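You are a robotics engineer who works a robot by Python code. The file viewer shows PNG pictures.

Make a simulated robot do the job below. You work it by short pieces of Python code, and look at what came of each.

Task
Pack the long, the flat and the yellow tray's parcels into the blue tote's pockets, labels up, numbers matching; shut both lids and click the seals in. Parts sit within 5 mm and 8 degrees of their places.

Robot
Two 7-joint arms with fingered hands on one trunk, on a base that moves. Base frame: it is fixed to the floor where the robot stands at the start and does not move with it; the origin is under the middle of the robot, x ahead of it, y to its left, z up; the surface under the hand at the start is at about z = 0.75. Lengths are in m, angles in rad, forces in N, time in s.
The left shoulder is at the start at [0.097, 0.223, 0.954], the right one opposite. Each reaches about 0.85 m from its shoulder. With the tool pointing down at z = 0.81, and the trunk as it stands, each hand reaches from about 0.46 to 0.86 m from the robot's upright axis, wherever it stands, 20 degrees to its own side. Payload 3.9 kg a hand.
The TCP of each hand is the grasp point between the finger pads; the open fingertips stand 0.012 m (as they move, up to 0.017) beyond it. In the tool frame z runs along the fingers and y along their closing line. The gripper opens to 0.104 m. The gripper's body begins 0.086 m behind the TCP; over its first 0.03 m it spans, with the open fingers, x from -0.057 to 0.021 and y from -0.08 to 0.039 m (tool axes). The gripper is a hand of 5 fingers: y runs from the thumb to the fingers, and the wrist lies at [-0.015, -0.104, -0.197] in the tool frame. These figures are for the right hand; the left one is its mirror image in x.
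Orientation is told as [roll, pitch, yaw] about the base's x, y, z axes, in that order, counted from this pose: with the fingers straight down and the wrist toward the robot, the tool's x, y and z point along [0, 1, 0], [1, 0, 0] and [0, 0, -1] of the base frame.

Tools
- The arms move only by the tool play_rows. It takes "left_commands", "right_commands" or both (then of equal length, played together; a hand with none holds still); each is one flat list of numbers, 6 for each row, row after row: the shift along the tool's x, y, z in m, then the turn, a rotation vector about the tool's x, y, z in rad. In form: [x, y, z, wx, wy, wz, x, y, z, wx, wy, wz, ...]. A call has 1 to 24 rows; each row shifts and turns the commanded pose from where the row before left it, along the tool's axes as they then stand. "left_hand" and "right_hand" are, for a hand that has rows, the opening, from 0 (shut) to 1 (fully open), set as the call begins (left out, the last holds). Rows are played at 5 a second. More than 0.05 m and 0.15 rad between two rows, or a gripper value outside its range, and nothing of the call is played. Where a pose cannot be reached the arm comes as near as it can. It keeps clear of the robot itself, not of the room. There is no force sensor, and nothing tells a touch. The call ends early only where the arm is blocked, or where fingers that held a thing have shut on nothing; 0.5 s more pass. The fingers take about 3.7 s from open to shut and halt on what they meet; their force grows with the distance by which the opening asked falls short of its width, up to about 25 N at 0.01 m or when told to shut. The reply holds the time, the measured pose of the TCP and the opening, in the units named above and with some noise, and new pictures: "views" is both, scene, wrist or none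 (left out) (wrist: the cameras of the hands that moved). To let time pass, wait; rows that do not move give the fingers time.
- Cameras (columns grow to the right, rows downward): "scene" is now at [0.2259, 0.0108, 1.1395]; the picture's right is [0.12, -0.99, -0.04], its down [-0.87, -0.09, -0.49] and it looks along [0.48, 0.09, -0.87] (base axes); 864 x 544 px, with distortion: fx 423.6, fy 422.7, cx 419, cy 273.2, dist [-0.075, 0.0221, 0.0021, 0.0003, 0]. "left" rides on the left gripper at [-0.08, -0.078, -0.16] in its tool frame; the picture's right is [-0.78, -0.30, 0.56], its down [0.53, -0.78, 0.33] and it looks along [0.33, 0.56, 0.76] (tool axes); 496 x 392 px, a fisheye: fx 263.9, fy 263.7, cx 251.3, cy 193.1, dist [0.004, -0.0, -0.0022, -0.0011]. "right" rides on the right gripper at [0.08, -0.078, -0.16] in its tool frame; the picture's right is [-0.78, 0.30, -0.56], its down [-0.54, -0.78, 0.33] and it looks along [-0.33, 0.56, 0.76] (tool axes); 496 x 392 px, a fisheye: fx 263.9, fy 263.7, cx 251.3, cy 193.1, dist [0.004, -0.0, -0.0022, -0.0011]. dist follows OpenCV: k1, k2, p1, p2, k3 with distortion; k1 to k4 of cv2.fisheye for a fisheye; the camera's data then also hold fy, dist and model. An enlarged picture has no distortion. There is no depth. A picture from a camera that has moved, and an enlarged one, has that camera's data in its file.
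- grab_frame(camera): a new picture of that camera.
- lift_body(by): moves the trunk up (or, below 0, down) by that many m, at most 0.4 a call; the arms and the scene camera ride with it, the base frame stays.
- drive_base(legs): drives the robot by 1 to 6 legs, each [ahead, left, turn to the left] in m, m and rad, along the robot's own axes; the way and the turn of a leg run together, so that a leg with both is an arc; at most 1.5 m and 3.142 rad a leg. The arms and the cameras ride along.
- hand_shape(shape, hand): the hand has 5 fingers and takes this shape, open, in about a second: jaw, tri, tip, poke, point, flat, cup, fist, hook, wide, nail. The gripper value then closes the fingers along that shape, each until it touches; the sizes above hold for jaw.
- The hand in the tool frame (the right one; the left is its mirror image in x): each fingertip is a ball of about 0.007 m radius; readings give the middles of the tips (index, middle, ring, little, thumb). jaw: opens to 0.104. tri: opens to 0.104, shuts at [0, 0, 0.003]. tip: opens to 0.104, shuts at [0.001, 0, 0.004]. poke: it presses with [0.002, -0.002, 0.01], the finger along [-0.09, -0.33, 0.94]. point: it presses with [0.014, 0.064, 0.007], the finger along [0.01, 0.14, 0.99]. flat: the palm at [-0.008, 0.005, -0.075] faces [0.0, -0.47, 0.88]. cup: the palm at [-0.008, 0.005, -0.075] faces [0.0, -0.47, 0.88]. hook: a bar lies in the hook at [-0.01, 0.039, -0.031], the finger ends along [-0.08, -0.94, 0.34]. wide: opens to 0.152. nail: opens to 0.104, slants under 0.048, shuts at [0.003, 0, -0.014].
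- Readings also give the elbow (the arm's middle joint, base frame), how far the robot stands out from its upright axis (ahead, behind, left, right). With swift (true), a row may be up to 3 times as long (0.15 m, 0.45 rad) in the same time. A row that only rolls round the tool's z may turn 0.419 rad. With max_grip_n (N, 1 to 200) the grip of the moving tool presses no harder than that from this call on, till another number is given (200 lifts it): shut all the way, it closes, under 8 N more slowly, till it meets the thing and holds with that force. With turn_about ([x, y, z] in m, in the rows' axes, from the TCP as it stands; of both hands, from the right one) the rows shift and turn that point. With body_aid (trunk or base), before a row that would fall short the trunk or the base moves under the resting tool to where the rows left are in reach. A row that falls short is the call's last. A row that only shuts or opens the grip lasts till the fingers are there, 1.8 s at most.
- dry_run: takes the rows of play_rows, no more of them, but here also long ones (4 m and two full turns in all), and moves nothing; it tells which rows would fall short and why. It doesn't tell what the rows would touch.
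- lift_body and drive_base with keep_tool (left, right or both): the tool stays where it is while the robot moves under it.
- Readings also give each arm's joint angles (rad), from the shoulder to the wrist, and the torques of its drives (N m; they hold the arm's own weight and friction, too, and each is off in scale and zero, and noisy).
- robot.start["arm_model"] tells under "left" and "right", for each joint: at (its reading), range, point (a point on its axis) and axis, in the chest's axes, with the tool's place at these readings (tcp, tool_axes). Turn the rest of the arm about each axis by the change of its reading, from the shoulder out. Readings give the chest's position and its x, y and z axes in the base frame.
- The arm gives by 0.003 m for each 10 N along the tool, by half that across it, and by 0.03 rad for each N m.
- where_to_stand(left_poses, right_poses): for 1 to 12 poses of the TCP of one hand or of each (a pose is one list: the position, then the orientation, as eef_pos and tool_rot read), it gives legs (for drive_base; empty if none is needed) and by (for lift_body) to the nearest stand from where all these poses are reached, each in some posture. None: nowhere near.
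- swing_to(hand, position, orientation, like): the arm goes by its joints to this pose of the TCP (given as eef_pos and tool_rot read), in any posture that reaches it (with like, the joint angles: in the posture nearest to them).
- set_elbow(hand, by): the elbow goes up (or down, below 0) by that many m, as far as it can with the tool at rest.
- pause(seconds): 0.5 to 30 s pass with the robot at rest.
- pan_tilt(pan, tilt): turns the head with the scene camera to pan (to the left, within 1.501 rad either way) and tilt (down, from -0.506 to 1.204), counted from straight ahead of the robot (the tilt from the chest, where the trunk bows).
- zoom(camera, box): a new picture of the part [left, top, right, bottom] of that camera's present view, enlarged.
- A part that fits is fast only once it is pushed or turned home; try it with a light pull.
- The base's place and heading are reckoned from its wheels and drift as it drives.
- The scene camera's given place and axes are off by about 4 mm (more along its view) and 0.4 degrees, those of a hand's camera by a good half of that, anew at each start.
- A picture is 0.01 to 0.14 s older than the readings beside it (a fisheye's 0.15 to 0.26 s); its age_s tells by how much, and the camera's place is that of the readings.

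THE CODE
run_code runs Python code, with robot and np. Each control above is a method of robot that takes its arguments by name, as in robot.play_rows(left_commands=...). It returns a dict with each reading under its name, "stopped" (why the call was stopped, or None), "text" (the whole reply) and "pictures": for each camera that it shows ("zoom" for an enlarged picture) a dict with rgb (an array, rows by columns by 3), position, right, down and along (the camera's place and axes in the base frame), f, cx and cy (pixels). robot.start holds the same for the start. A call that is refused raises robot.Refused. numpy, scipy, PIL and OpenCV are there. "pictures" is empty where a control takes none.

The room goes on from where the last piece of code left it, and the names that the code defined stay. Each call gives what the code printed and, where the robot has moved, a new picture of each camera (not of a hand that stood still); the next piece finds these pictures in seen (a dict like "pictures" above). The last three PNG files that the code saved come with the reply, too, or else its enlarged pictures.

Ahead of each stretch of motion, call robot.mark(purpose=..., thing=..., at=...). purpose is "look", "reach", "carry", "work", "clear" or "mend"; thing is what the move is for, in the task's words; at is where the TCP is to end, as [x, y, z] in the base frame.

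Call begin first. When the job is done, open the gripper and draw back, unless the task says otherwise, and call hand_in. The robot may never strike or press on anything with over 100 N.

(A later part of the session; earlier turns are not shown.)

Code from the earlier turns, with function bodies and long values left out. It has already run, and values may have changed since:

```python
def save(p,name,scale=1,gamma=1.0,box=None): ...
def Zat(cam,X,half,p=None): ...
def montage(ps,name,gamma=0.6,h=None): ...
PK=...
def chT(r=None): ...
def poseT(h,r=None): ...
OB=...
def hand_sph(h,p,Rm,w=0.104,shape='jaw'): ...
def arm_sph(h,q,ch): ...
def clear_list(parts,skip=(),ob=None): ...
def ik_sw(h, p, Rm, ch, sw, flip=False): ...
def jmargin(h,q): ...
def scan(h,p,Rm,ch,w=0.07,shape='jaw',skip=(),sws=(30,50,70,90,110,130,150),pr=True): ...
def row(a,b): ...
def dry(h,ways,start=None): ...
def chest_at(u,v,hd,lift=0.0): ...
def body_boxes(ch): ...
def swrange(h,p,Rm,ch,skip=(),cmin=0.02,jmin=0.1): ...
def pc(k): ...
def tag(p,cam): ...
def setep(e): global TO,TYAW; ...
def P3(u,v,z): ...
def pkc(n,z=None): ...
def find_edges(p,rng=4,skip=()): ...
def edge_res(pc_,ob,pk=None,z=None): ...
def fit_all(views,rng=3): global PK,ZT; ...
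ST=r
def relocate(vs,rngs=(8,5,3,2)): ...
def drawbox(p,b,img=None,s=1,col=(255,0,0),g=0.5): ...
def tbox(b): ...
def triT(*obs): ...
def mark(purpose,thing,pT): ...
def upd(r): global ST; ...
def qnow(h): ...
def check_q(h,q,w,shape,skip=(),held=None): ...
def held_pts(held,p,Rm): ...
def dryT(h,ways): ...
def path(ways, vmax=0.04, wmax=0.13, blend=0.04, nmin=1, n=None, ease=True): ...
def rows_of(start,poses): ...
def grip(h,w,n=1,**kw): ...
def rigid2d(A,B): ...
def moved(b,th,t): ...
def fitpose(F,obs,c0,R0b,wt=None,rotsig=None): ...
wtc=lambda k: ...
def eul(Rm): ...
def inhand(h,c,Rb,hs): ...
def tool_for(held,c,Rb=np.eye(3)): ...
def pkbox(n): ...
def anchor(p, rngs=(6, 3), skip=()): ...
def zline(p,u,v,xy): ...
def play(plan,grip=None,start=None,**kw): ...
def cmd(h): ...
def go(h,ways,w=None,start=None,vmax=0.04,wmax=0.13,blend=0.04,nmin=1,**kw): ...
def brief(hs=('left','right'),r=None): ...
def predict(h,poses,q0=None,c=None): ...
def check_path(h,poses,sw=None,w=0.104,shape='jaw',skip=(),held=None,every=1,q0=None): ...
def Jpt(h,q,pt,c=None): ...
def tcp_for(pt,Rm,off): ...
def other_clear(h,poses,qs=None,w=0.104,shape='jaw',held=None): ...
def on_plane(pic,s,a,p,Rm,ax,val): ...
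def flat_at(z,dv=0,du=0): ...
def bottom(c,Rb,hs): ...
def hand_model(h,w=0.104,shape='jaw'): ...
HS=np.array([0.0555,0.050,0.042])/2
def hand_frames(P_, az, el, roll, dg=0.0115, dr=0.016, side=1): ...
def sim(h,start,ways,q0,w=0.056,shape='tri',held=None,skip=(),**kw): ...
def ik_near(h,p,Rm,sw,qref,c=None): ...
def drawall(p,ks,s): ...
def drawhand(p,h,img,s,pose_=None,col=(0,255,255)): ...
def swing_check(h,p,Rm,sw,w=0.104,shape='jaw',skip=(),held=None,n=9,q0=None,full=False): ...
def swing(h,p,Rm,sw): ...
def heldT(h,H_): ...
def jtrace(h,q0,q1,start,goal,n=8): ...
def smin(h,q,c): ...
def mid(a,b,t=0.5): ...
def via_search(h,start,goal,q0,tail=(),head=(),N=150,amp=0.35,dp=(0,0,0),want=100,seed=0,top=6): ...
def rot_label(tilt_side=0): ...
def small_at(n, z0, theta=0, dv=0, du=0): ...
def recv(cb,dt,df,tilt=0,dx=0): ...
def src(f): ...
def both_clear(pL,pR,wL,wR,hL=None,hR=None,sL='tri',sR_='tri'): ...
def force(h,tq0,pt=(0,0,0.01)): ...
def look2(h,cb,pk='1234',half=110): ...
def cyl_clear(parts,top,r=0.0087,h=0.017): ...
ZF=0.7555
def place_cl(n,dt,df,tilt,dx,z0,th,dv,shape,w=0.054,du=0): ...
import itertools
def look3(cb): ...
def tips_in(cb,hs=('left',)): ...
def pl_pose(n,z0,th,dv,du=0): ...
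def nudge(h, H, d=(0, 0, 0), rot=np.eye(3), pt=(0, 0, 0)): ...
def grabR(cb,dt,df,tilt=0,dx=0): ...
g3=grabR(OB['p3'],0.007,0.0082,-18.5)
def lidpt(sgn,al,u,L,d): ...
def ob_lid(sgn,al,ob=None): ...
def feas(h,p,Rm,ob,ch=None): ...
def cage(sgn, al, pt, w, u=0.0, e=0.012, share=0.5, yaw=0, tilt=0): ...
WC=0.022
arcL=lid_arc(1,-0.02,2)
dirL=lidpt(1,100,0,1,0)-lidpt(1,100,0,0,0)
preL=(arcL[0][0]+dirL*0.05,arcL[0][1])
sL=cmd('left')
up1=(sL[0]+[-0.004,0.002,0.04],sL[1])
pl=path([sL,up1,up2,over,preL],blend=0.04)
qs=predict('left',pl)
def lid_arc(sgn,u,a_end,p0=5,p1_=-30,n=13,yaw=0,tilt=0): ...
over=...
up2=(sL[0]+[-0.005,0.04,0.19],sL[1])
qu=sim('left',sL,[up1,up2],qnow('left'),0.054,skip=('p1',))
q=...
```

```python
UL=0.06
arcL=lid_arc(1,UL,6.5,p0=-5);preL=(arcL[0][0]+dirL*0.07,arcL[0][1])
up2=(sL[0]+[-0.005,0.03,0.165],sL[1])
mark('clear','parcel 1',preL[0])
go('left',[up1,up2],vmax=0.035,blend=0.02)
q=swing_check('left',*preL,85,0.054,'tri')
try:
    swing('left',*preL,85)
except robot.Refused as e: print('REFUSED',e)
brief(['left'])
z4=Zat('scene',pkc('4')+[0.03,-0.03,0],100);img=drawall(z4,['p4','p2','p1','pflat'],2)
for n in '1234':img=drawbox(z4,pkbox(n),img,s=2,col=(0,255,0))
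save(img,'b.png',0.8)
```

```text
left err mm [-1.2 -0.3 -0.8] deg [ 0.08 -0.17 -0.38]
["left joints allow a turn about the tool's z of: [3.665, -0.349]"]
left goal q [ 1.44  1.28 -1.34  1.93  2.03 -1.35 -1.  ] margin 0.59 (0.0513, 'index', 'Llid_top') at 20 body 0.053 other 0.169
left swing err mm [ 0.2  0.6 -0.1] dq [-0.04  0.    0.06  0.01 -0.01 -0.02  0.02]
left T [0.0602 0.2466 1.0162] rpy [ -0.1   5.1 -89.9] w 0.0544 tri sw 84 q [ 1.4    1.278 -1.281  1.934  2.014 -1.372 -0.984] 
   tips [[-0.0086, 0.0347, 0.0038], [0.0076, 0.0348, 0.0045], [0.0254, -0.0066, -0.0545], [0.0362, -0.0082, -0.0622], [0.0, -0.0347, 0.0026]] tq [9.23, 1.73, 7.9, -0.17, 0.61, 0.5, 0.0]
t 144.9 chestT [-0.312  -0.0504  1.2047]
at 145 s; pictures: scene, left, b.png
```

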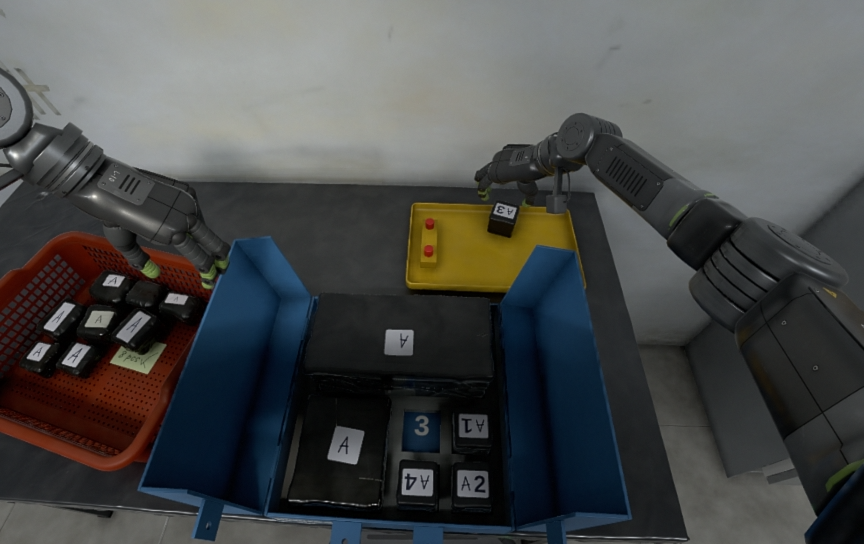

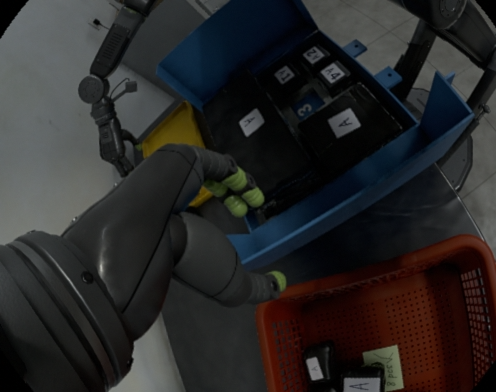

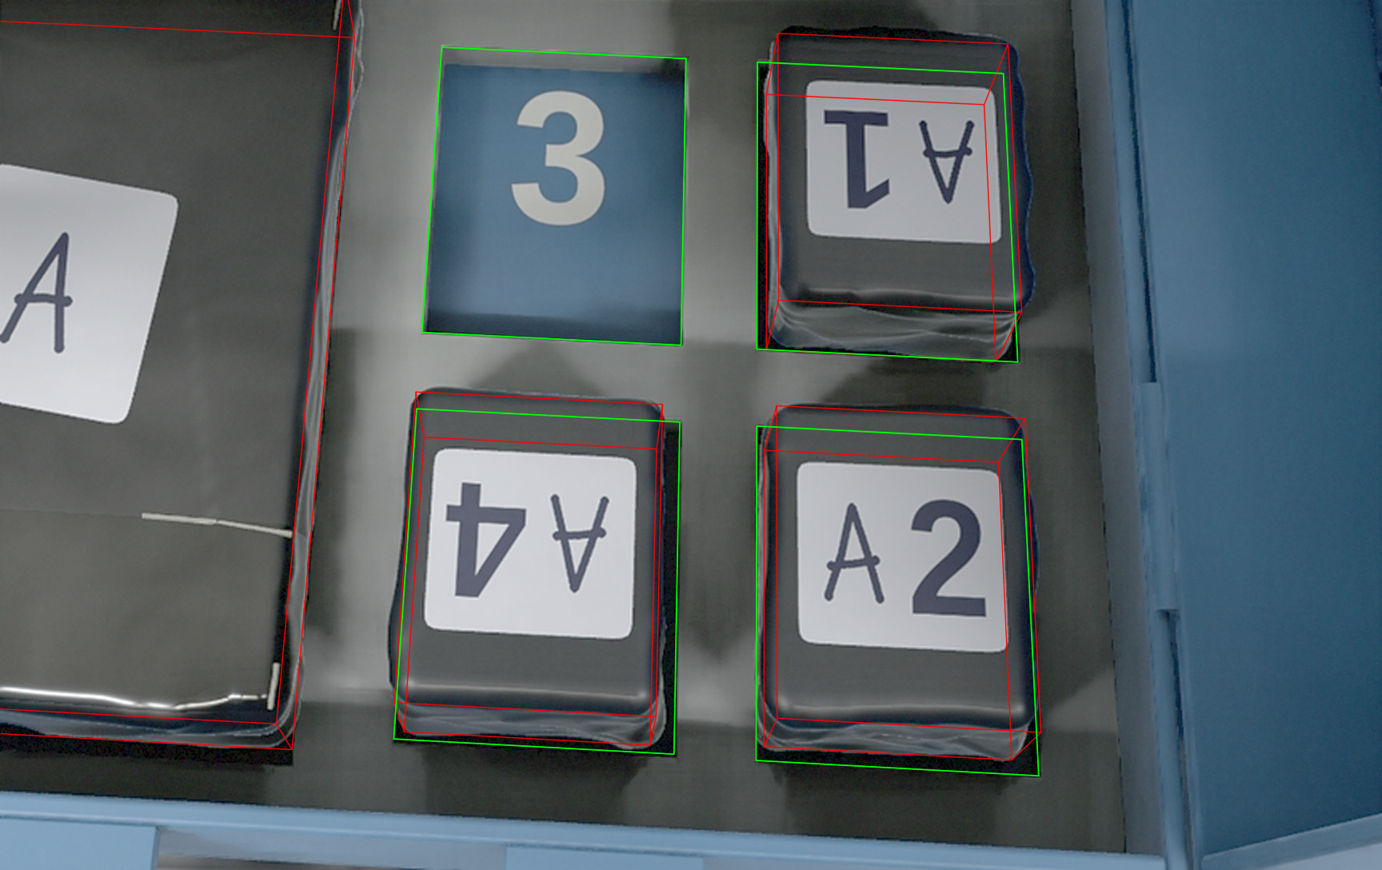

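```python
OB['p1']=(pkc('1',ZF+HS[2])+[0.001,-0.0009,0],np.eye(3),HS)
mark('reach','parcel 3',g3[0])
go('right',[(g3[0]+[0,-0.0015,0.0008],g3[1])],vmax=0.02)
brief(['right']);tips_in(OB['p3'],['right'])
zr=Zat('right',pc('3'),100);zs2=Zat('scene',pc('3'),70)
montage([drawhand(zr,'right',drawall(zr,['p3'],2),2),drawhand(zs2,'right',drawall(zs2,['p3'],2),2)],'b.png',gamma=1,h=760)
```

```text
right err mm [ 1.4  0.1 -2.1] deg [-0.03  0.06 -0.05]
["right joints allow a turn about the tool's z of: [0.349, 0.0]"]
right T [ 0.3924 -0.1852  0.7904] rpy [-18.4  -0.2  71.7] w 0.0629 tri sw 67 q [ 1.115  0.281 -1.136  0.553  1.627 -0.777 -1.367] 
   tips [[0.0093, 0.0399, 0.0049], [-0.0085, 0.0388, 0.0042], [-0.0253, -0.0066, -0.0543], [-0.0367, -0.0082, -0.0621], [-0.0004, -0.0388, 0.0032]] tq [18.64, 1.15, 4.34, 2.89, 0.52, 0.48, -0.01]
t 146.8 chestT [-0.3122 -0.0501  1.2047]
right [[-0.0064, 0.039, 0.0075], [0.0103, 0.0379, 0.0138], [0.0022, -0.0397, 0.0118]]
at 147 s; pictures: scene, right, b.png
```

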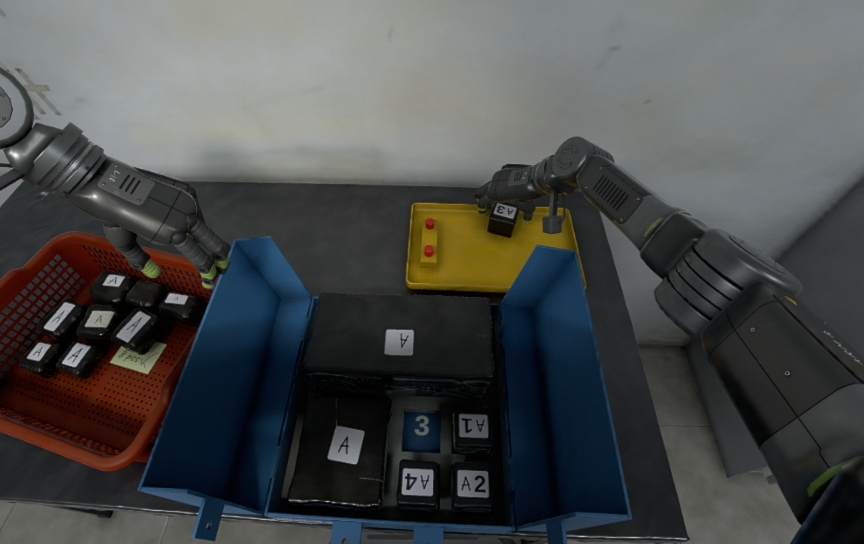

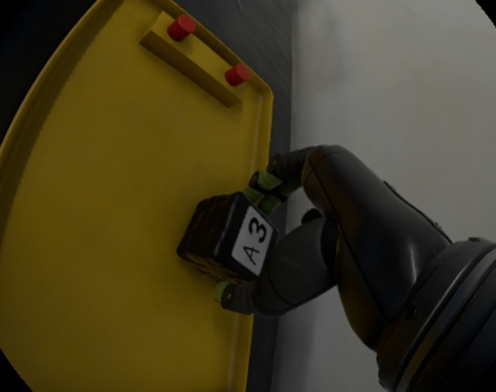

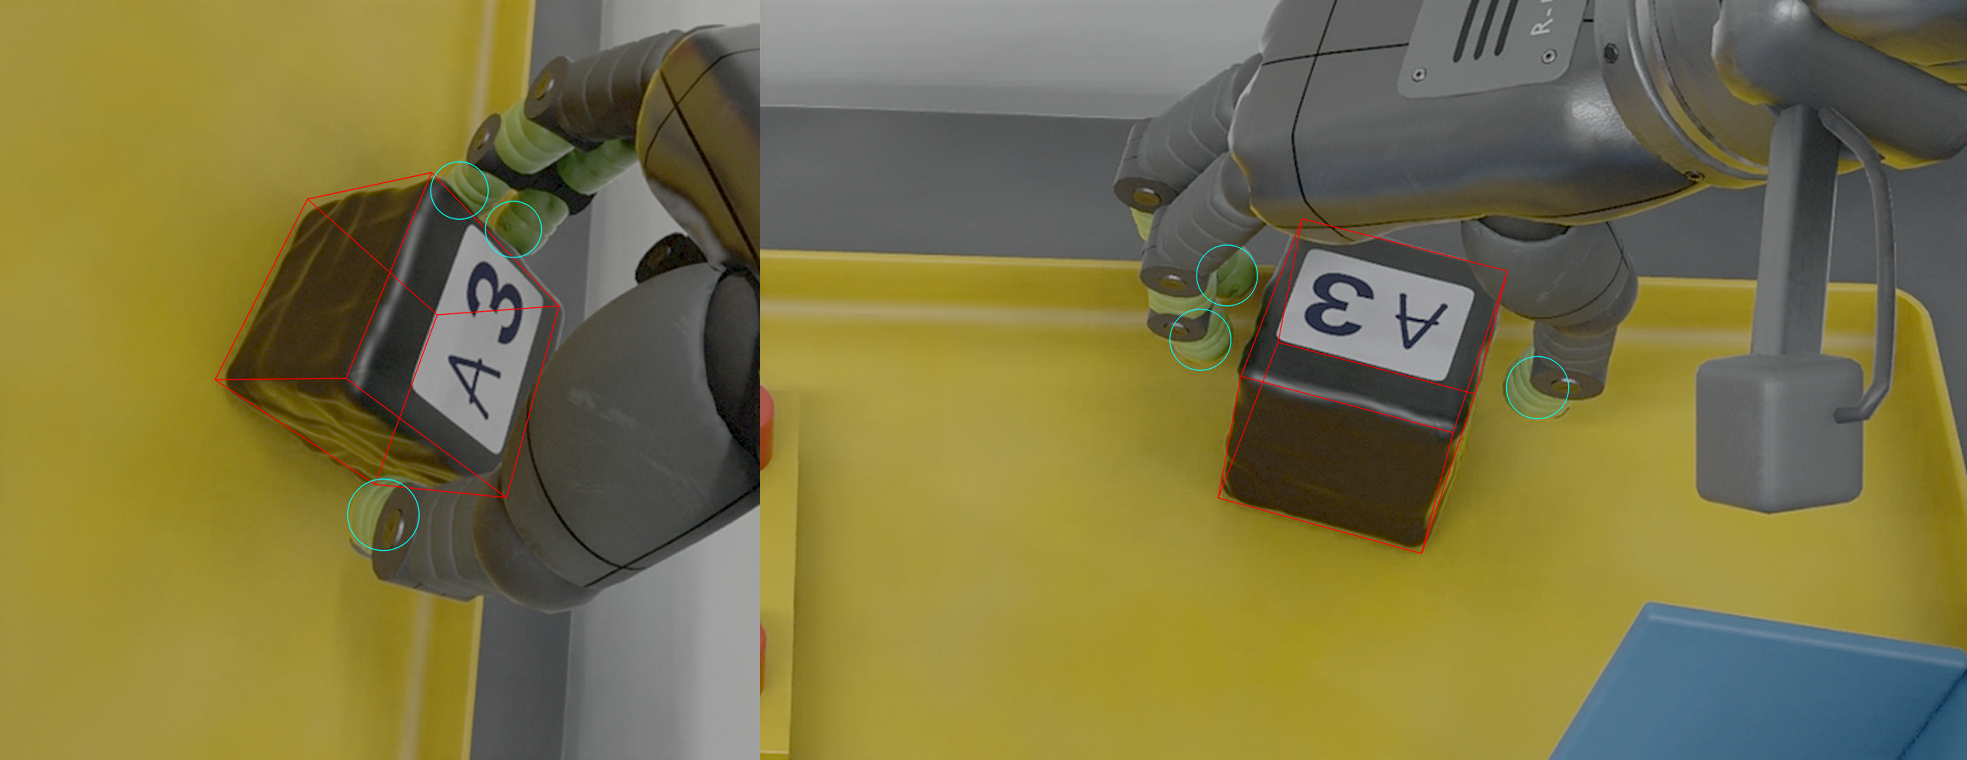

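```python
p,Rm=cmd('right');t_=(p+np.array([0,0.0002,0.0013]),Rm)
play({'right':[t_]*4},{'right':0.038},max_grip_n=14)
brief(['right']);tips_in(OB['p3'],['right'])
HR=inhand('right',pc('3'),OB['p3'][1],HS);print(np.round(HR[0],4),np.round(HR[1],3))
zr=Zat('right',pc('3'),100);zs2=Zat('scene',pc('3'),70)
montage([drawall(zr,['p3'],2),drawall(zs2,['p3'],2)],'b.png',gamma=1,h=760)
OB3=OB.pop('p3')
sR=cmd('right');p3=tool_for(HR,pkc('3',ZF+HS[2]+0.001))
for w in(0.047,0.053):print(clear_list(hand_sph('right',*p3,w,'tri'))[:4])
for sw in (80,90,100,110,120):
    q=ik_sw('right',*p3,chT(),sw);print(sw,np.round(q,2),clear_list(arm_sph('right',q,chT()))[0])
a3=(p3[0]+[0.012,0,0.125],p3[1]);l3=(sR[0]+[-0.02,0.02,0.15],sR[1])
pl=path([sR,l3,(np.array([0.2,-0.06,0.96]),mid(l3,a3)[1]),a3,(p3[0]+[0.002,0,0.025],p3[1])],blend=0.04);q=check_path('right',pl,None,0.047,'tri',held=HR);print(np.round(q,2))
```

```text
right err mm [ 0.4  0.5 -0.7] deg [-0.03  0.06 -0.05]
["right joints allow a turn about the tool's z of: [0.349, -0.175]"]
right T [ 0.3914 -0.1845  0.7931] rpy [-18.4  -0.2  71.7] w 0.0465 tri sw 67 q [ 1.114  0.295 -1.141  0.579  1.62  -0.777 -1.346] 
   tips [[0.0079, 0.0307, 0.0043], [-0.009, 0.0303, 0.0033], [-0.0253, -0.0074, -0.0611], [-0.0356, -0.0084, -0.0667], [0.0005, -0.0315, 0.0027]] tq [19.37, 0.86, 4.64, 3.27, 0.45, 0.59, 0.01]
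t 148.1 chestT [-0.3121 -0.0502  1.2047]
right [[-0.0064, 0.0301, 0.0111], [0.0093, 0.0297, 0.0174], [0.0, -0.0321, 0.0148]]
[0.0053 0.0006 0.0168] [[-0.949  0.002 -0.316]
 [ 0.001  1.     0.004]
 [ 0.316  0.003 -0.949]]
[(0.0027, 'thumb', 'p1'), (0.0043, 'middle', 'pflat'), (0.0138, 'index', 'insert'), (0.0226, 'little', 'plong')]
[(0.0008, 'thumb', 'p1'), (0.0034, 'index', 'pflat'), (0.0138, 'index', 'insert'), (0.0226, 'little', 'plong')]
80 [ 1.    0.62 -1.85  2.24  0.28 -0.88  0.34] (-0.0089, 'fore', 'Rlid_top')
90 [ 1.16  0.56 -2.03  2.24  0.21 -0.84  0.55] (0.0016, 'fore', 'Rlid_top')
100 [ 1.31  0.48 -2.19  2.24  0.12 -0.82  0.76] (0.0128, 'fore', 'Rlid_top')
110 [ 1.44  0.39 -2.34  2.24  0.04 -0.8   0.99] (0.0237, 'fore', 'Rlid_top')
120 [ 1.55  0.28 -2.46  2.24 -0.06 -0.81  1.21] (0.0333, 'fore', 'Rlid_top')
0 [ 0.389 -0.183  0.809] sw 69 j0.62 (0.027, 'middle', 'trayF') (0.0485, 'fore', 'Rlid_far') (-0.0033, 'held', 'trayF') body 0.240
1 [ 0.385 -0.179  0.842] sw 71 j0.77 (0.0461, 'cam', 'Rlid_far') (0.069, 'fore', 'Rlid_far') (0.0276, 'held', 'trayF') body 0.252
2 [ 0.38  -0.174  0.879] sw 72 j0.85 (0.0584, 'cam', 'Rlid_far') (0.093, 'fore', 'Rlid_far') (0.0649, 'held', 'trayF') body 0.263
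3 [ 0.374 -0.168  0.916] sw 73 j0.88 (0.0814, 'cam', 'Rlid_far') (0.1181, 'fore', 'Rlid_far') (0.1022, 'held', 'trayF') body 0.270
4 [ 0.353 -0.154  0.943] sw 74 j0.93 (0.0949, 'cam', 'Rlid_far') (0.1333, 'fore', 'Rlid_far') (0.1321, 'held', 'trayF') body 0.276
5 [ 0.321 -0.134  0.949] sw 75 j0.97 (0.0943, 'cam', 'Rlid_far') (0.1314, 'fore', 'Rlid_far') (0.1275, 'held', 'Rlid_far') body 0.279
6 [ 0.289 -0.115  0.952] sw 76 j1.00 (0.0979, 'thumb', 'Rlid_far') (0.1291, 'fore', 'Rlid_far') (0.1028, 'held', 'Rlid_far') body 0.278
7 [ 0.257 -0.095  0.955] sw 77 j0.89 (0.0806, 'thumb', 'Rlid_far') (0.1265, 'fore', 'Rlid_far') (0.0873, 'held', 'Rlid_far') body 0.270
8 [ 0.225 -0.076  0.957] sw 77 j0.78 (0.0737, 'thumb', 'Rlid_far') (0.1277, 'fore', 'Rlid_far') (0.0795, 'held', 'plong') body 0.256
9 [ 0.19  -0.061  0.957] sw 77 j0.66 (0.0737, 'thumb', 'Rlid_far') (0.1285, 'fore', 'Rlid_top') (0.0632, 'held', 'plong') body 0.224
10 [ 0.153 -0.055  0.952] sw 77 j0.54 (0.0789, 'thumb', 'Rlid_far') (0.123, 'fore', 'Rlid_top') (0.0559, 'held', 'plong') body 0.189
11 [ 0.116 -0.051  0.945] sw 77 j0.42 (0.0744, 'index', 'plong') (0.1162, 'fore', 'Rlid_top') (0.049, 'held', 'plong') body 0.154
12 [ 0.079 -0.047  0.938] sw 76 j0.31 (0.0675, 'index', 'plong') (0.1087, 'fore', 'Rlid_top') (0.042, 'held', 'plong') body 0.119
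13 [ 0.042 -0.043  0.932] sw 76 j0.21 (0.0606, 'index', 'plong') (0.1003, 'fore', 'Rlid_top') (0.0352, 'held', 'plong') body 0.084
14 [ 0.005 -0.04   0.924] sw 74 j0.12 (0.0557, 'index', 'plong') (0.0898, 'fore', 'Rlid_top') (0.0274, 'held', 'plong') body 0.050
15 [-0.021 -0.037  0.899] sw 72 j0.09 (0.0427, 'middle', 'plong') (0.0651, 'fore', 'Rlid_top') (0.0114, 'held', 'plong') body 0.025
16 [-0.028 -0.037  0.861] sw 71 j0.14 (0.0286, 'middle', 'plong') (0.0337, 'fore', 'Rlid_top') (0.0173, 'held', 'plong') body 0.021
17 [-0.031 -0.037  0.831] sw 70 j0.20 (0.0275, 'thumb', 'p1') (0.0091, 'fore', 'Rlid_top') (0.0201, 'held', 'plong') body 0.031
18 [-0.032 -0.037  0.82 ] sw 70 j0.22 (0.0179, 'thumb', 'p1') (0.0001, 'fore', 'Rlid_top') (0.0135, 'held', 'insert') body 0.038
[ 0.84  0.65 -1.61  2.29  0.39 -0.99  0.13]
at 148 s; pictures: scene, right, b.png
```

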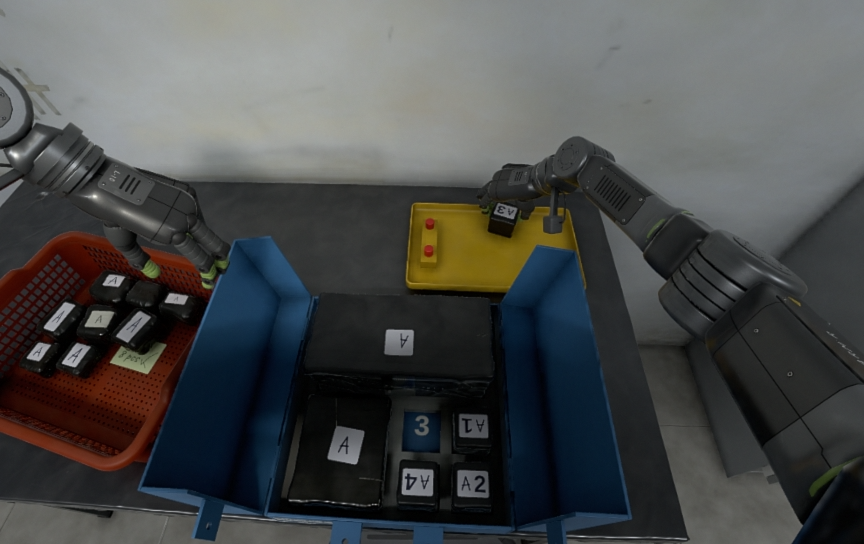

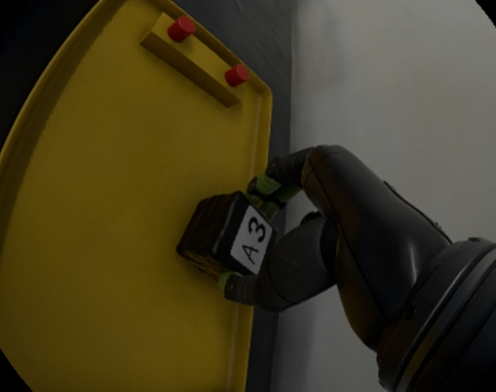

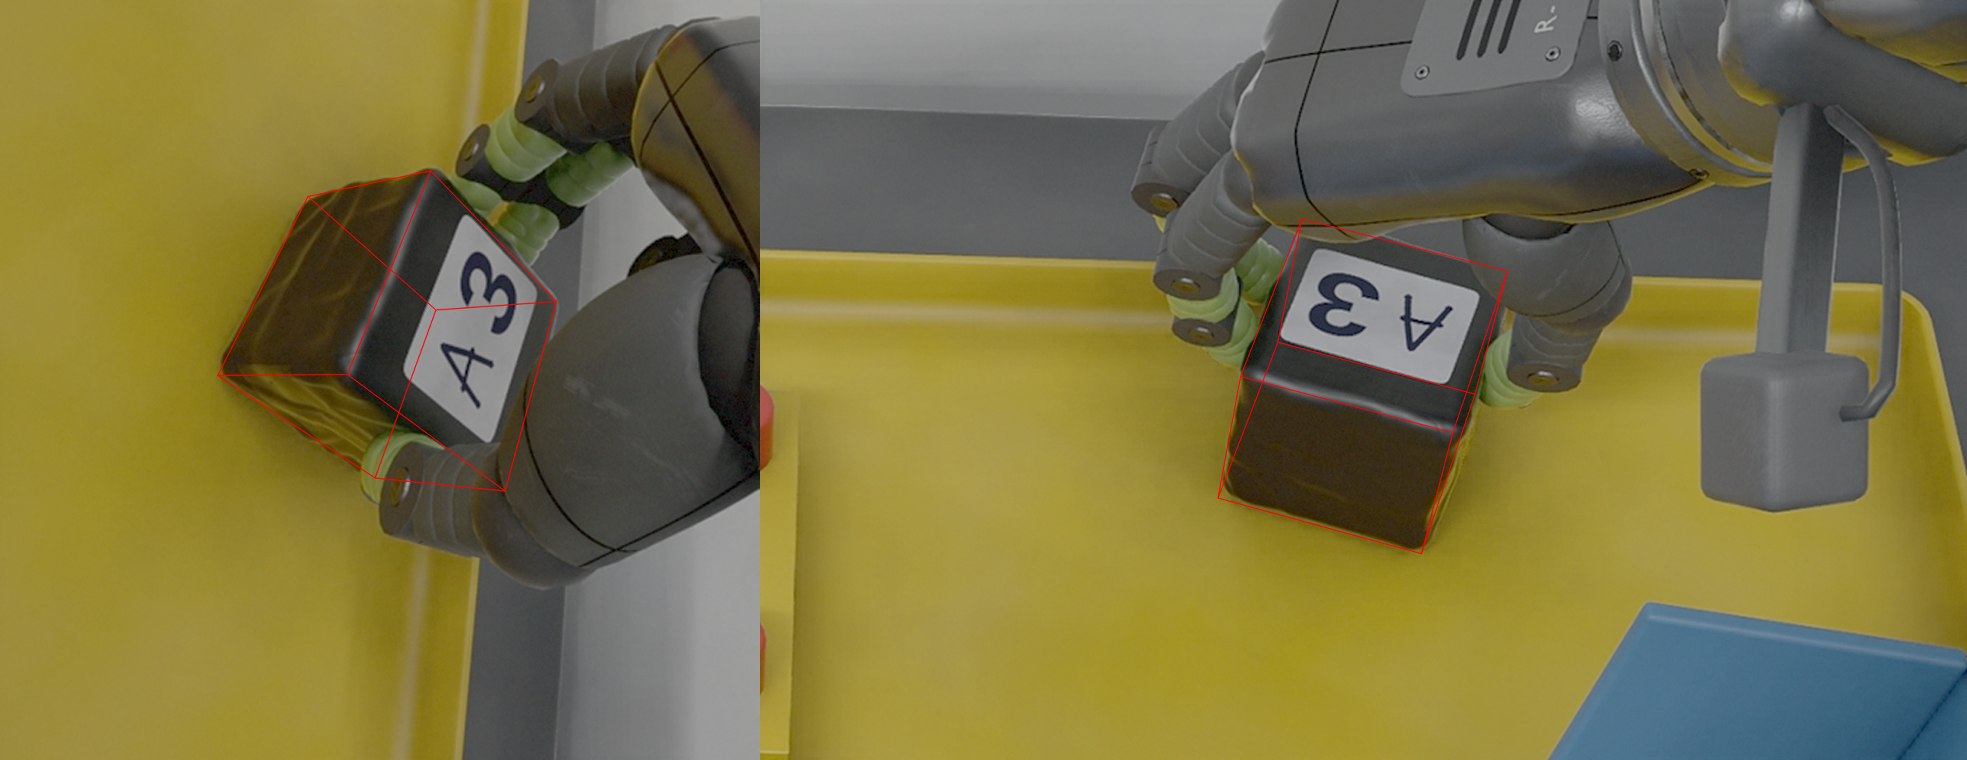

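```python
HR=(np.array([0.0053,-0.0002,0.0166]),HR[1],HS);p3=tool_for(HR,pkc('3',ZF+HS[2]+0.001)+[0,0.0005,0])
l3=(sR[0]+[-0.035,0.025,0.15],sR[1]);m3=(np.array([0.07,-0.04,0.965]),p3[1])
mark('carry','parcel 3',p3[0])
go('right',[(sR[0]+[-0.003,0.001,0.035],sR[1]),l3],blend=0.02)
print(ST['right_gripper_width'])
assert 0.044<ST['right_gripper_width']<0.049
q=swing_check('right',*m3,116,0.047,'tri',held=HR,full=True)
sim('right',m3,[(p3[0]+[0.012,0,0.115],p3[1]),p3],q,0.047,held=HR,skip=('insert',))
cb=heldT('right',HR);zr=Zat('right',cb[0],100);zs2=Zat('scene',cb[0],70)
montage([drawbox(zr,cb,s=2),drawbox(zs2,cb,s=2)],'b.png',gamma=1,h=600)
```

```text
right err mm [-1.3  0.2  0.4] deg [-0.13  0.1   0.  ]
["right joints allow a turn about the tool's z of: [3.142, -0.873]"]
0.0459
right goal q [ 1.94  0.55 -2.14  2.22  0.97 -0.51  0.41] margin 0.29 (0.0689, 'held', 'plong') at 8 body 0.115 other 0.152
   (0.0994, 'cam', 'Rlid_far') [ 0.354 -0.16   0.947] [ 0.3  -0.1  -0.95] body 0.279 other 0.316
   (0.1088, 'cam', 'Rlid_far') [ 0.34  -0.126  0.969] [ 0.36 -0.11 -0.93] body 0.281 other 0.316
   (0.122, 'cam', 'Rlid_far') [ 0.318 -0.094  0.985] [ 0.41 -0.1  -0.91] body 0.280 other 0.307
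   (0.1307, 'thumb', 'Rlid_far') [ 0.289 -0.067  0.994] [ 0.44 -0.09 -0.89] body 0.272 other 0.267
   (0.1224, 'thumb', 'Rlid_far') [ 0.254 -0.046  0.996] [ 0.46 -0.06 -0.89] body 0.259 other 0.230
   (0.1041, 'held', 'plong') [ 0.213 -0.032  0.993] [ 0.45 -0.04 -0.89] body 0.232 other 0.195
   (0.0867, 'held', 'plong') [ 0.169 -0.027  0.985] [ 0.43 -0.02 -0.9 ] body 0.194 other 0.168
   (0.0777, 'held', 'plong') [ 0.121 -0.03   0.975] [ 0.38 -0.   -0.92] body 0.155 other 0.152
   (0.0689, 'held', 'plong') [ 0.07  -0.04   0.965] [ 0.32  0.   -0.95] body 0.115 other 0.158
   right n8 sw 116->97 jmin 0.10 dq 0.14 arm 0.011 body 0.021 err 0.000 (0.0037, 'index', 'pflat') [ 1.27  0.5  -2.16  2.23  0.14 -0.82  0.71]
at 150 s; pictures: scene, right, b.png
```

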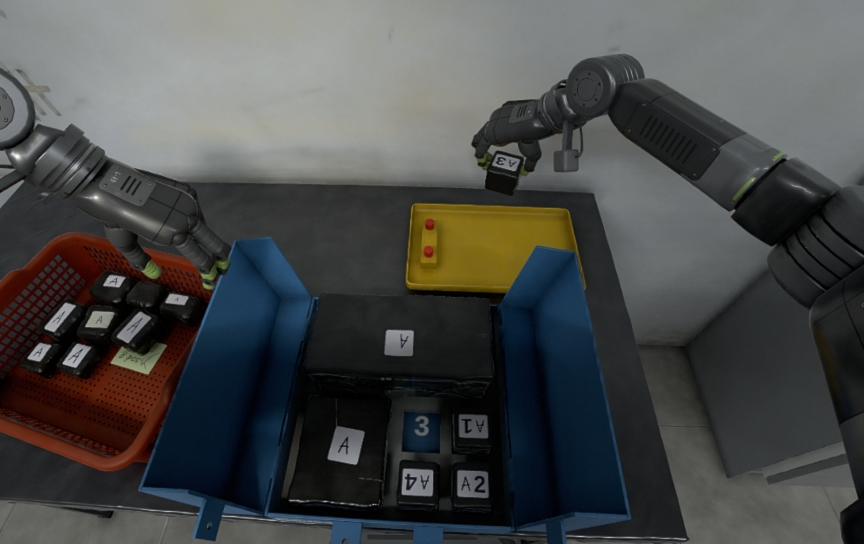

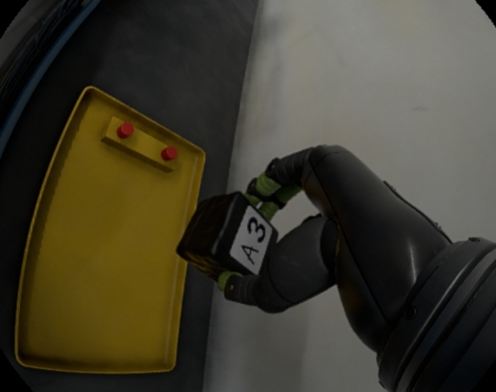

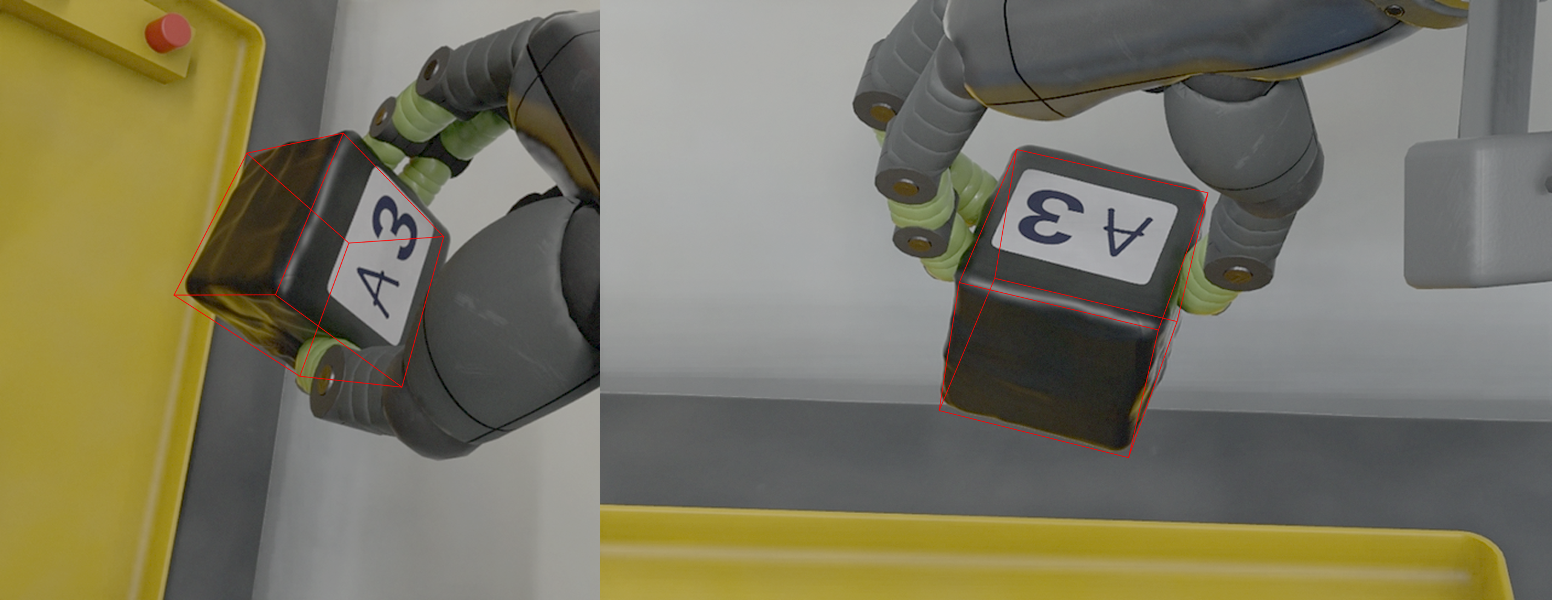

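```python
HR=(np.array([0.0046,0.0002,0.0163]),HR[1],HS);p3=tool_for(HR,pkc('3',ZF+HS[2]+0.001)+[0,0.0005,0])
m3=(np.array([0.06,-0.04,0.955]),p3[1])
for sw in (122,128,134):
    q=swing_check('right',*m3,sw,0.047,'tri',held=HR)
    sim('right',m3,[(p3[0]+[0.012,0,0.115],p3[1]),p3],q,0.047,held=HR,skip=('insert',))
try:
    swing('right',*m3,129)
except robot.Refused as e: print('REFUSED',e)
brief(['right'])
pl=path([cmd('right'),(p3[0]+[0.010,0,0.125],p3[1]),(p3[0]+[0.001,0,0.024],p3[1])],blend=0.03);q=check_path('right',pl+[p3],None,0.047,'tri',held=HR)
print(dryT('right',pl+[p3]).split('\n')[0])
```

```text
right goal q [ 2.    0.49 -2.25  2.25  0.79 -0.46  0.63] margin 0.27 (0.0594, 'held', 'plong') at 20 body 0.105 other 0.147
   right n7 sw 122->103 jmin 0.11 dq 0.14 arm 0.016 body 0.021 err 0.000 (0.0031, 'thumb', 'p1') [ 1.34  0.46 -2.24  2.23  0.09 -0.81  0.83]
right goal q [ 2.08  0.43 -2.33  2.25  0.66 -0.39  0.81] margin 0.23 (0.0594, 'held', 'plong') at 20 body 0.105 other 0.140
   right n7 sw 128->108 jmin 0.11 dq 0.14 arm 0.022 body 0.021 err 0.000 (0.0031, 'thumb', 'p1') [ 1.41  0.41 -2.31  2.23  0.05 -0.81  0.94]
right goal q [ 2.15  0.36 -2.41  2.25  0.49 -0.34  1.04] margin 0.16 (0.0594, 'held', 'plong') at 20 body 0.105 other 0.132
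   right n7 sw 134->115 jmin 0.11 dq 0.15 arm 0.028 body 0.021 err 0.000 (0.0031, 'thumb', 'p1') [ 1.49  0.33 -2.4   2.23 -0.02 -0.8   1.1 ]
right swing err mm [0.4 0.  0.9] dq [-0.    0.01  0.02  0.01  0.04 -0.01 -0.04]
right T [ 0.0604 -0.04    0.9559] rpy [-18.3  -0.1  89.9] w 0.0459 tri sw 128 q [ 2.086  0.429 -2.327  2.255  0.679 -0.398  0.799] 
   tips [[0.0079, 0.0307, 0.0043], [-0.009, 0.0303, 0.0033], [-0.0253, -0.0042, -0.0658], [-0.0374, -0.0063, -0.0692], [-0.0004, -0.0309, 0.0026]] tq [13.72, -0.44, 5.67, -1.18, -0.19, 0.37, -0.03]
t 153.1 chestT [-0.3134 -0.0493  1.2049]
0 [ 0.047 -0.039  0.95 ] sw 126 j0.23 (0.0786, 'index', 'plong') (0.152, 'fore', 'Rlid_top') (0.0539, 'held', 'plong') body 0.094
1 [ 0.018 -0.038  0.937] sw 121 j0.16 (0.0666, 'index', 'plong') (0.1418, 'fore', 'Rlid_top') (0.0417, 'held', 'plong') body 0.066
2 [-0.012 -0.036  0.921] sw 117 j0.09 (0.0592, 'middle', 'plong') (0.1281, 'fore', 'Rlid_near') (0.0258, 'held', 'plong') body 0.035
3 [-0.027 -0.036  0.891] sw 114 j0.09 (0.0406, 'middle', 'plong') (0.0958, 'fore', 'Rlid_near') (0.0162, 'held', 'plong') body 0.021
4 [-0.03  -0.036  0.856] sw 111 j0.15 (0.0307, 'middle', 'plong') (0.0687, 'fore', 'Rlid_near') (0.019, 'held', 'plong') body 0.020
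5 [-0.032 -0.036  0.829] sw 110 j0.20 (0.0256, 'thumb', 'p1') (0.0502, 'fore', 'Rlid_near') (0.0213, 'held', 'plong') body 0.033
6 [-0.033 -0.036  0.818] sw 109 j0.22 (0.0171, 'thumb', 'p1') (0.0413, 'fore', 'Rlid_top') (0.0125, 'held', 'insert') body 0.040
7 [-0.034 -0.036  0.794] sw 108 j0.26 (0.0031, 'thumb', 'p1') (0.0219, 'fore', 'Rlid_top') (-0.0065, 'held', 'insert') body 0.059
every row is in reach
at 153 s; pictures: scene, right
```

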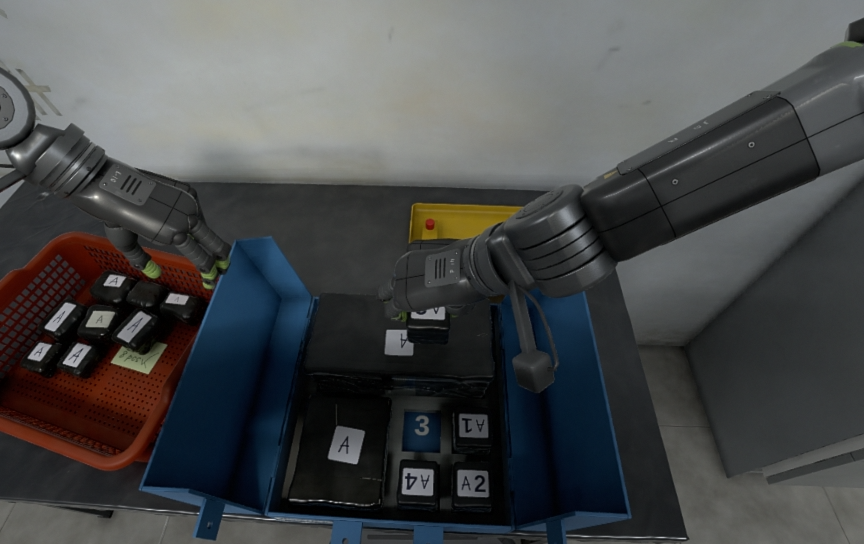

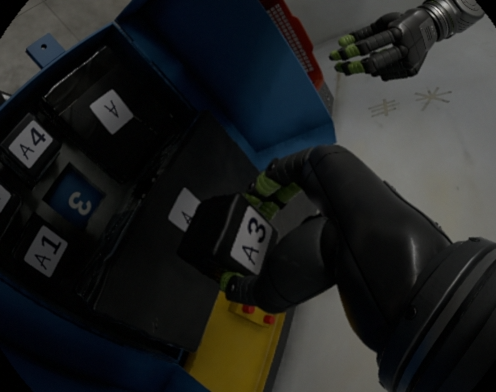

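```python
go('right',[(p3[0]+[0.008,0,0.125],p3[1]),(p3[0]+[0.0005,0,0.023],p3[1])],blend=0.025,vmax=0.03)
brief(['right'])
cb=heldT('right',HR);print(np.round(bottom(*cb),4),PK['3'])
zl,zs=look2('right',cb,'3',half=90)
check_path('right',[p3],None,0.053,'tri')
```

```text
right err mm [ 0.3  1.7 -0.6] deg [-0.23  0.17 -0.04]
["right joints allow a turn about the tool's z of: [2.094, -0.698]"]
right T [-0.0335 -0.0341  0.8168] rpy [-18.3   0.   89.9] w 0.0459 tri sw 108 q [ 1.461  0.414 -2.281  2.293  0.12  -0.834  0.916] 
   tips [[0.0079, 0.0307, 0.0043], [-0.009, 0.0303, 0.0033], [-0.0253, -0.0042, -0.0658], [-0.0374, -0.0063, -0.0692], [-0.0004, -0.0309, 0.0026]] tq [11.54, 0.28, 5.5, 3.6, -0.76, 0.13, 0.03]
t 155.2 chestT [-0.3137 -0.0495  1.205 ]
[[-0.005  -0.009   0.7787]
 [-0.0051 -0.059   0.7789]
 [-0.0605 -0.0089  0.7789]
 [-0.0606 -0.0589  0.7791]] [-0.0643 -0.0027 -0.0639 -0.0082]
0 [-0.034 -0.036  0.794] sw 107 j0.27 (0.0013, 'thumb', 'p1') (0.0209, 'fore', 'Rlid_top')  body 0.060
at 155 s; pictures: scene, right, a.png
```

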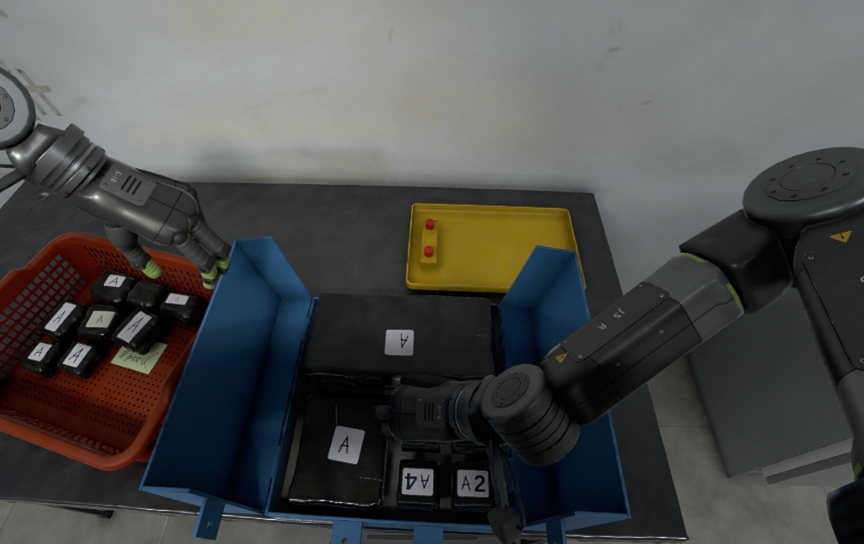

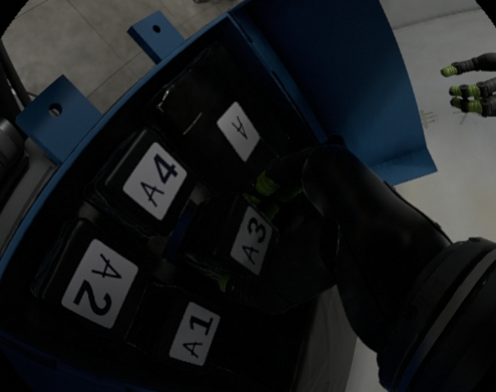

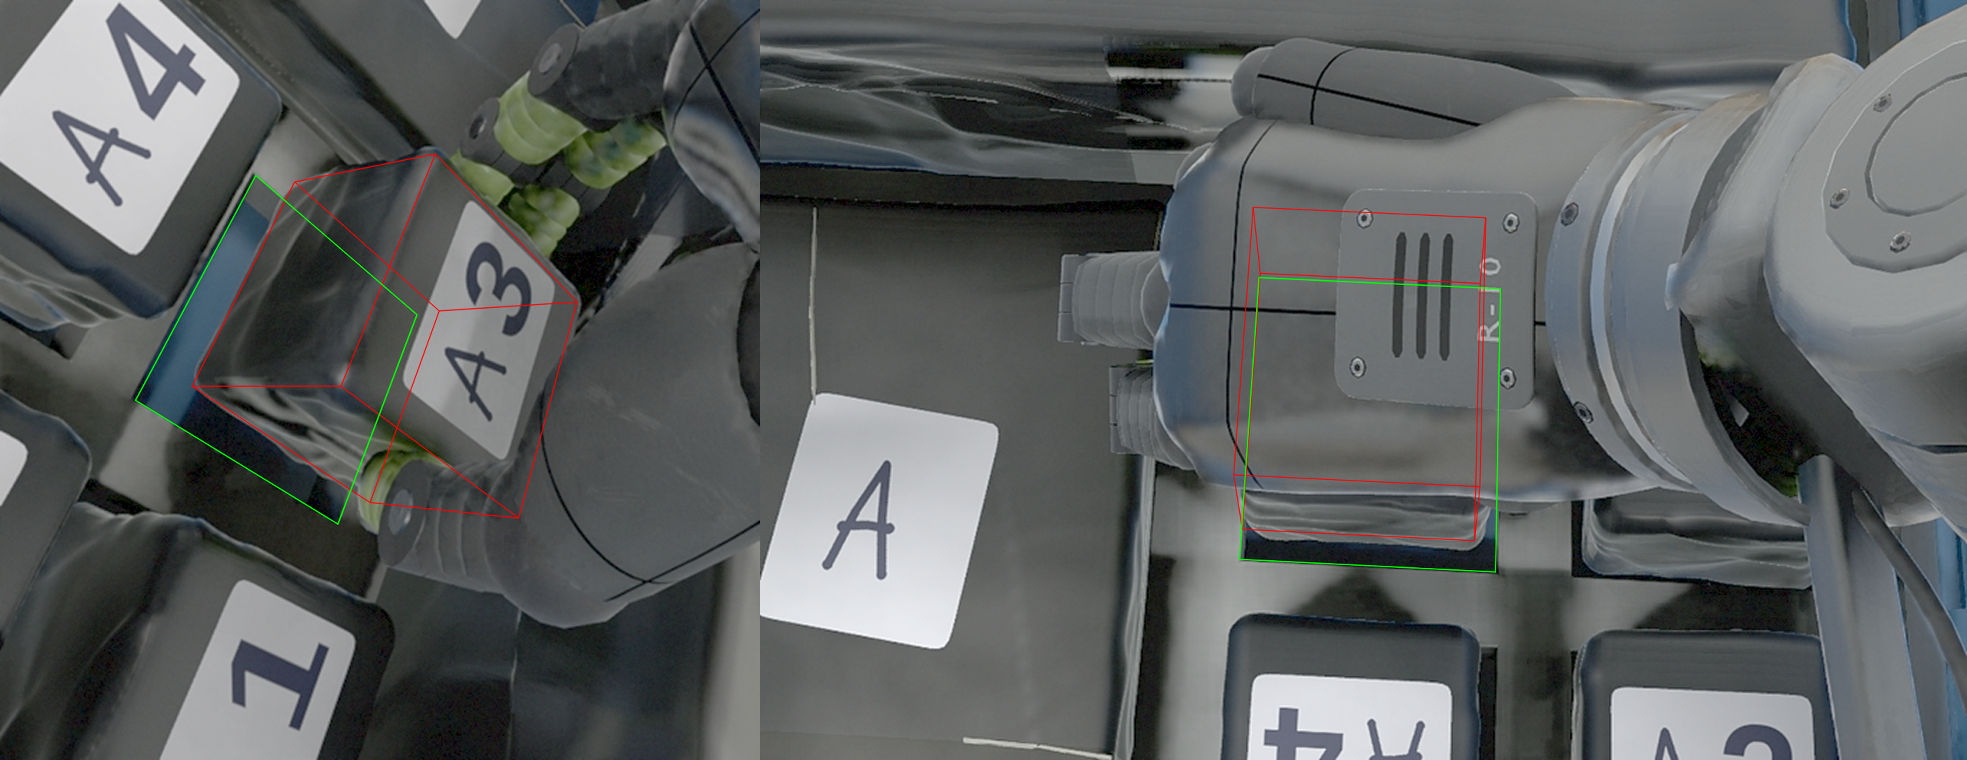

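```python
tq0=np.array(ST['right_joint torques'])
p,Rm=cmd('right')
go('right',[(p+[-0.0002,-0.0009,-0.007],Rm),(p+[-0.0002,-0.0009,-0.022],Rm)],vmax=0.011,blend=0.003)
brief(['right']);print(force('right',tq0))
cb=heldT('right',HR);print(np.round(bottom(*cb),4),PK['3'])
print([clear_list(hand_sph('right',*poseT('right'),w,'tri'))[:2] for w in(0.047,0.053)])
zl,zs=look2('right',cb,'3',half=90)
```

```text
right err mm [0.2 0.4 0.4] deg [-0.23  0.17 -0.04]
["right joints allow a turn about the tool's z of: [2.094, -0.698]"]
right T [-0.0338 -0.0364  0.7958] rpy [-18.3   0.   89.9] w 0.0458 tri sw 104 q [ 1.361  0.449 -2.251  2.241  0.091 -0.817  0.846] 
   tips [[0.0079, 0.0307, 0.0043], [-0.009, 0.0303, 0.0033], [-0.0253, -0.0042, -0.0658], [-0.0374, -0.0063, -0.0692], [0.0002, -0.0315, 0.0031]] tq [11.76, -0.37, 5.87, 3.73, -0.74, 0.21, 0.03]
t 156.4 chestT [-0.314  -0.0493  1.2055]
[0.  1.4 0.1]
[[-0.0054 -0.0113  0.7577]
 [-0.0054 -0.0613  0.7579]
 [-0.0609 -0.0112  0.7579]
 [-0.0609 -0.0612  0.7581]] [-0.0643 -0.0027 -0.0639 -0.0082]
[[(0.0036, 'thumb', 'p1'), (0.0046, 'middle', 'pflat')], [(0.0015, 'thumb', 'p1'), (0.0035, 'index', 'pflat')]]
at 156 s; pictures: scene, right, a.png
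```

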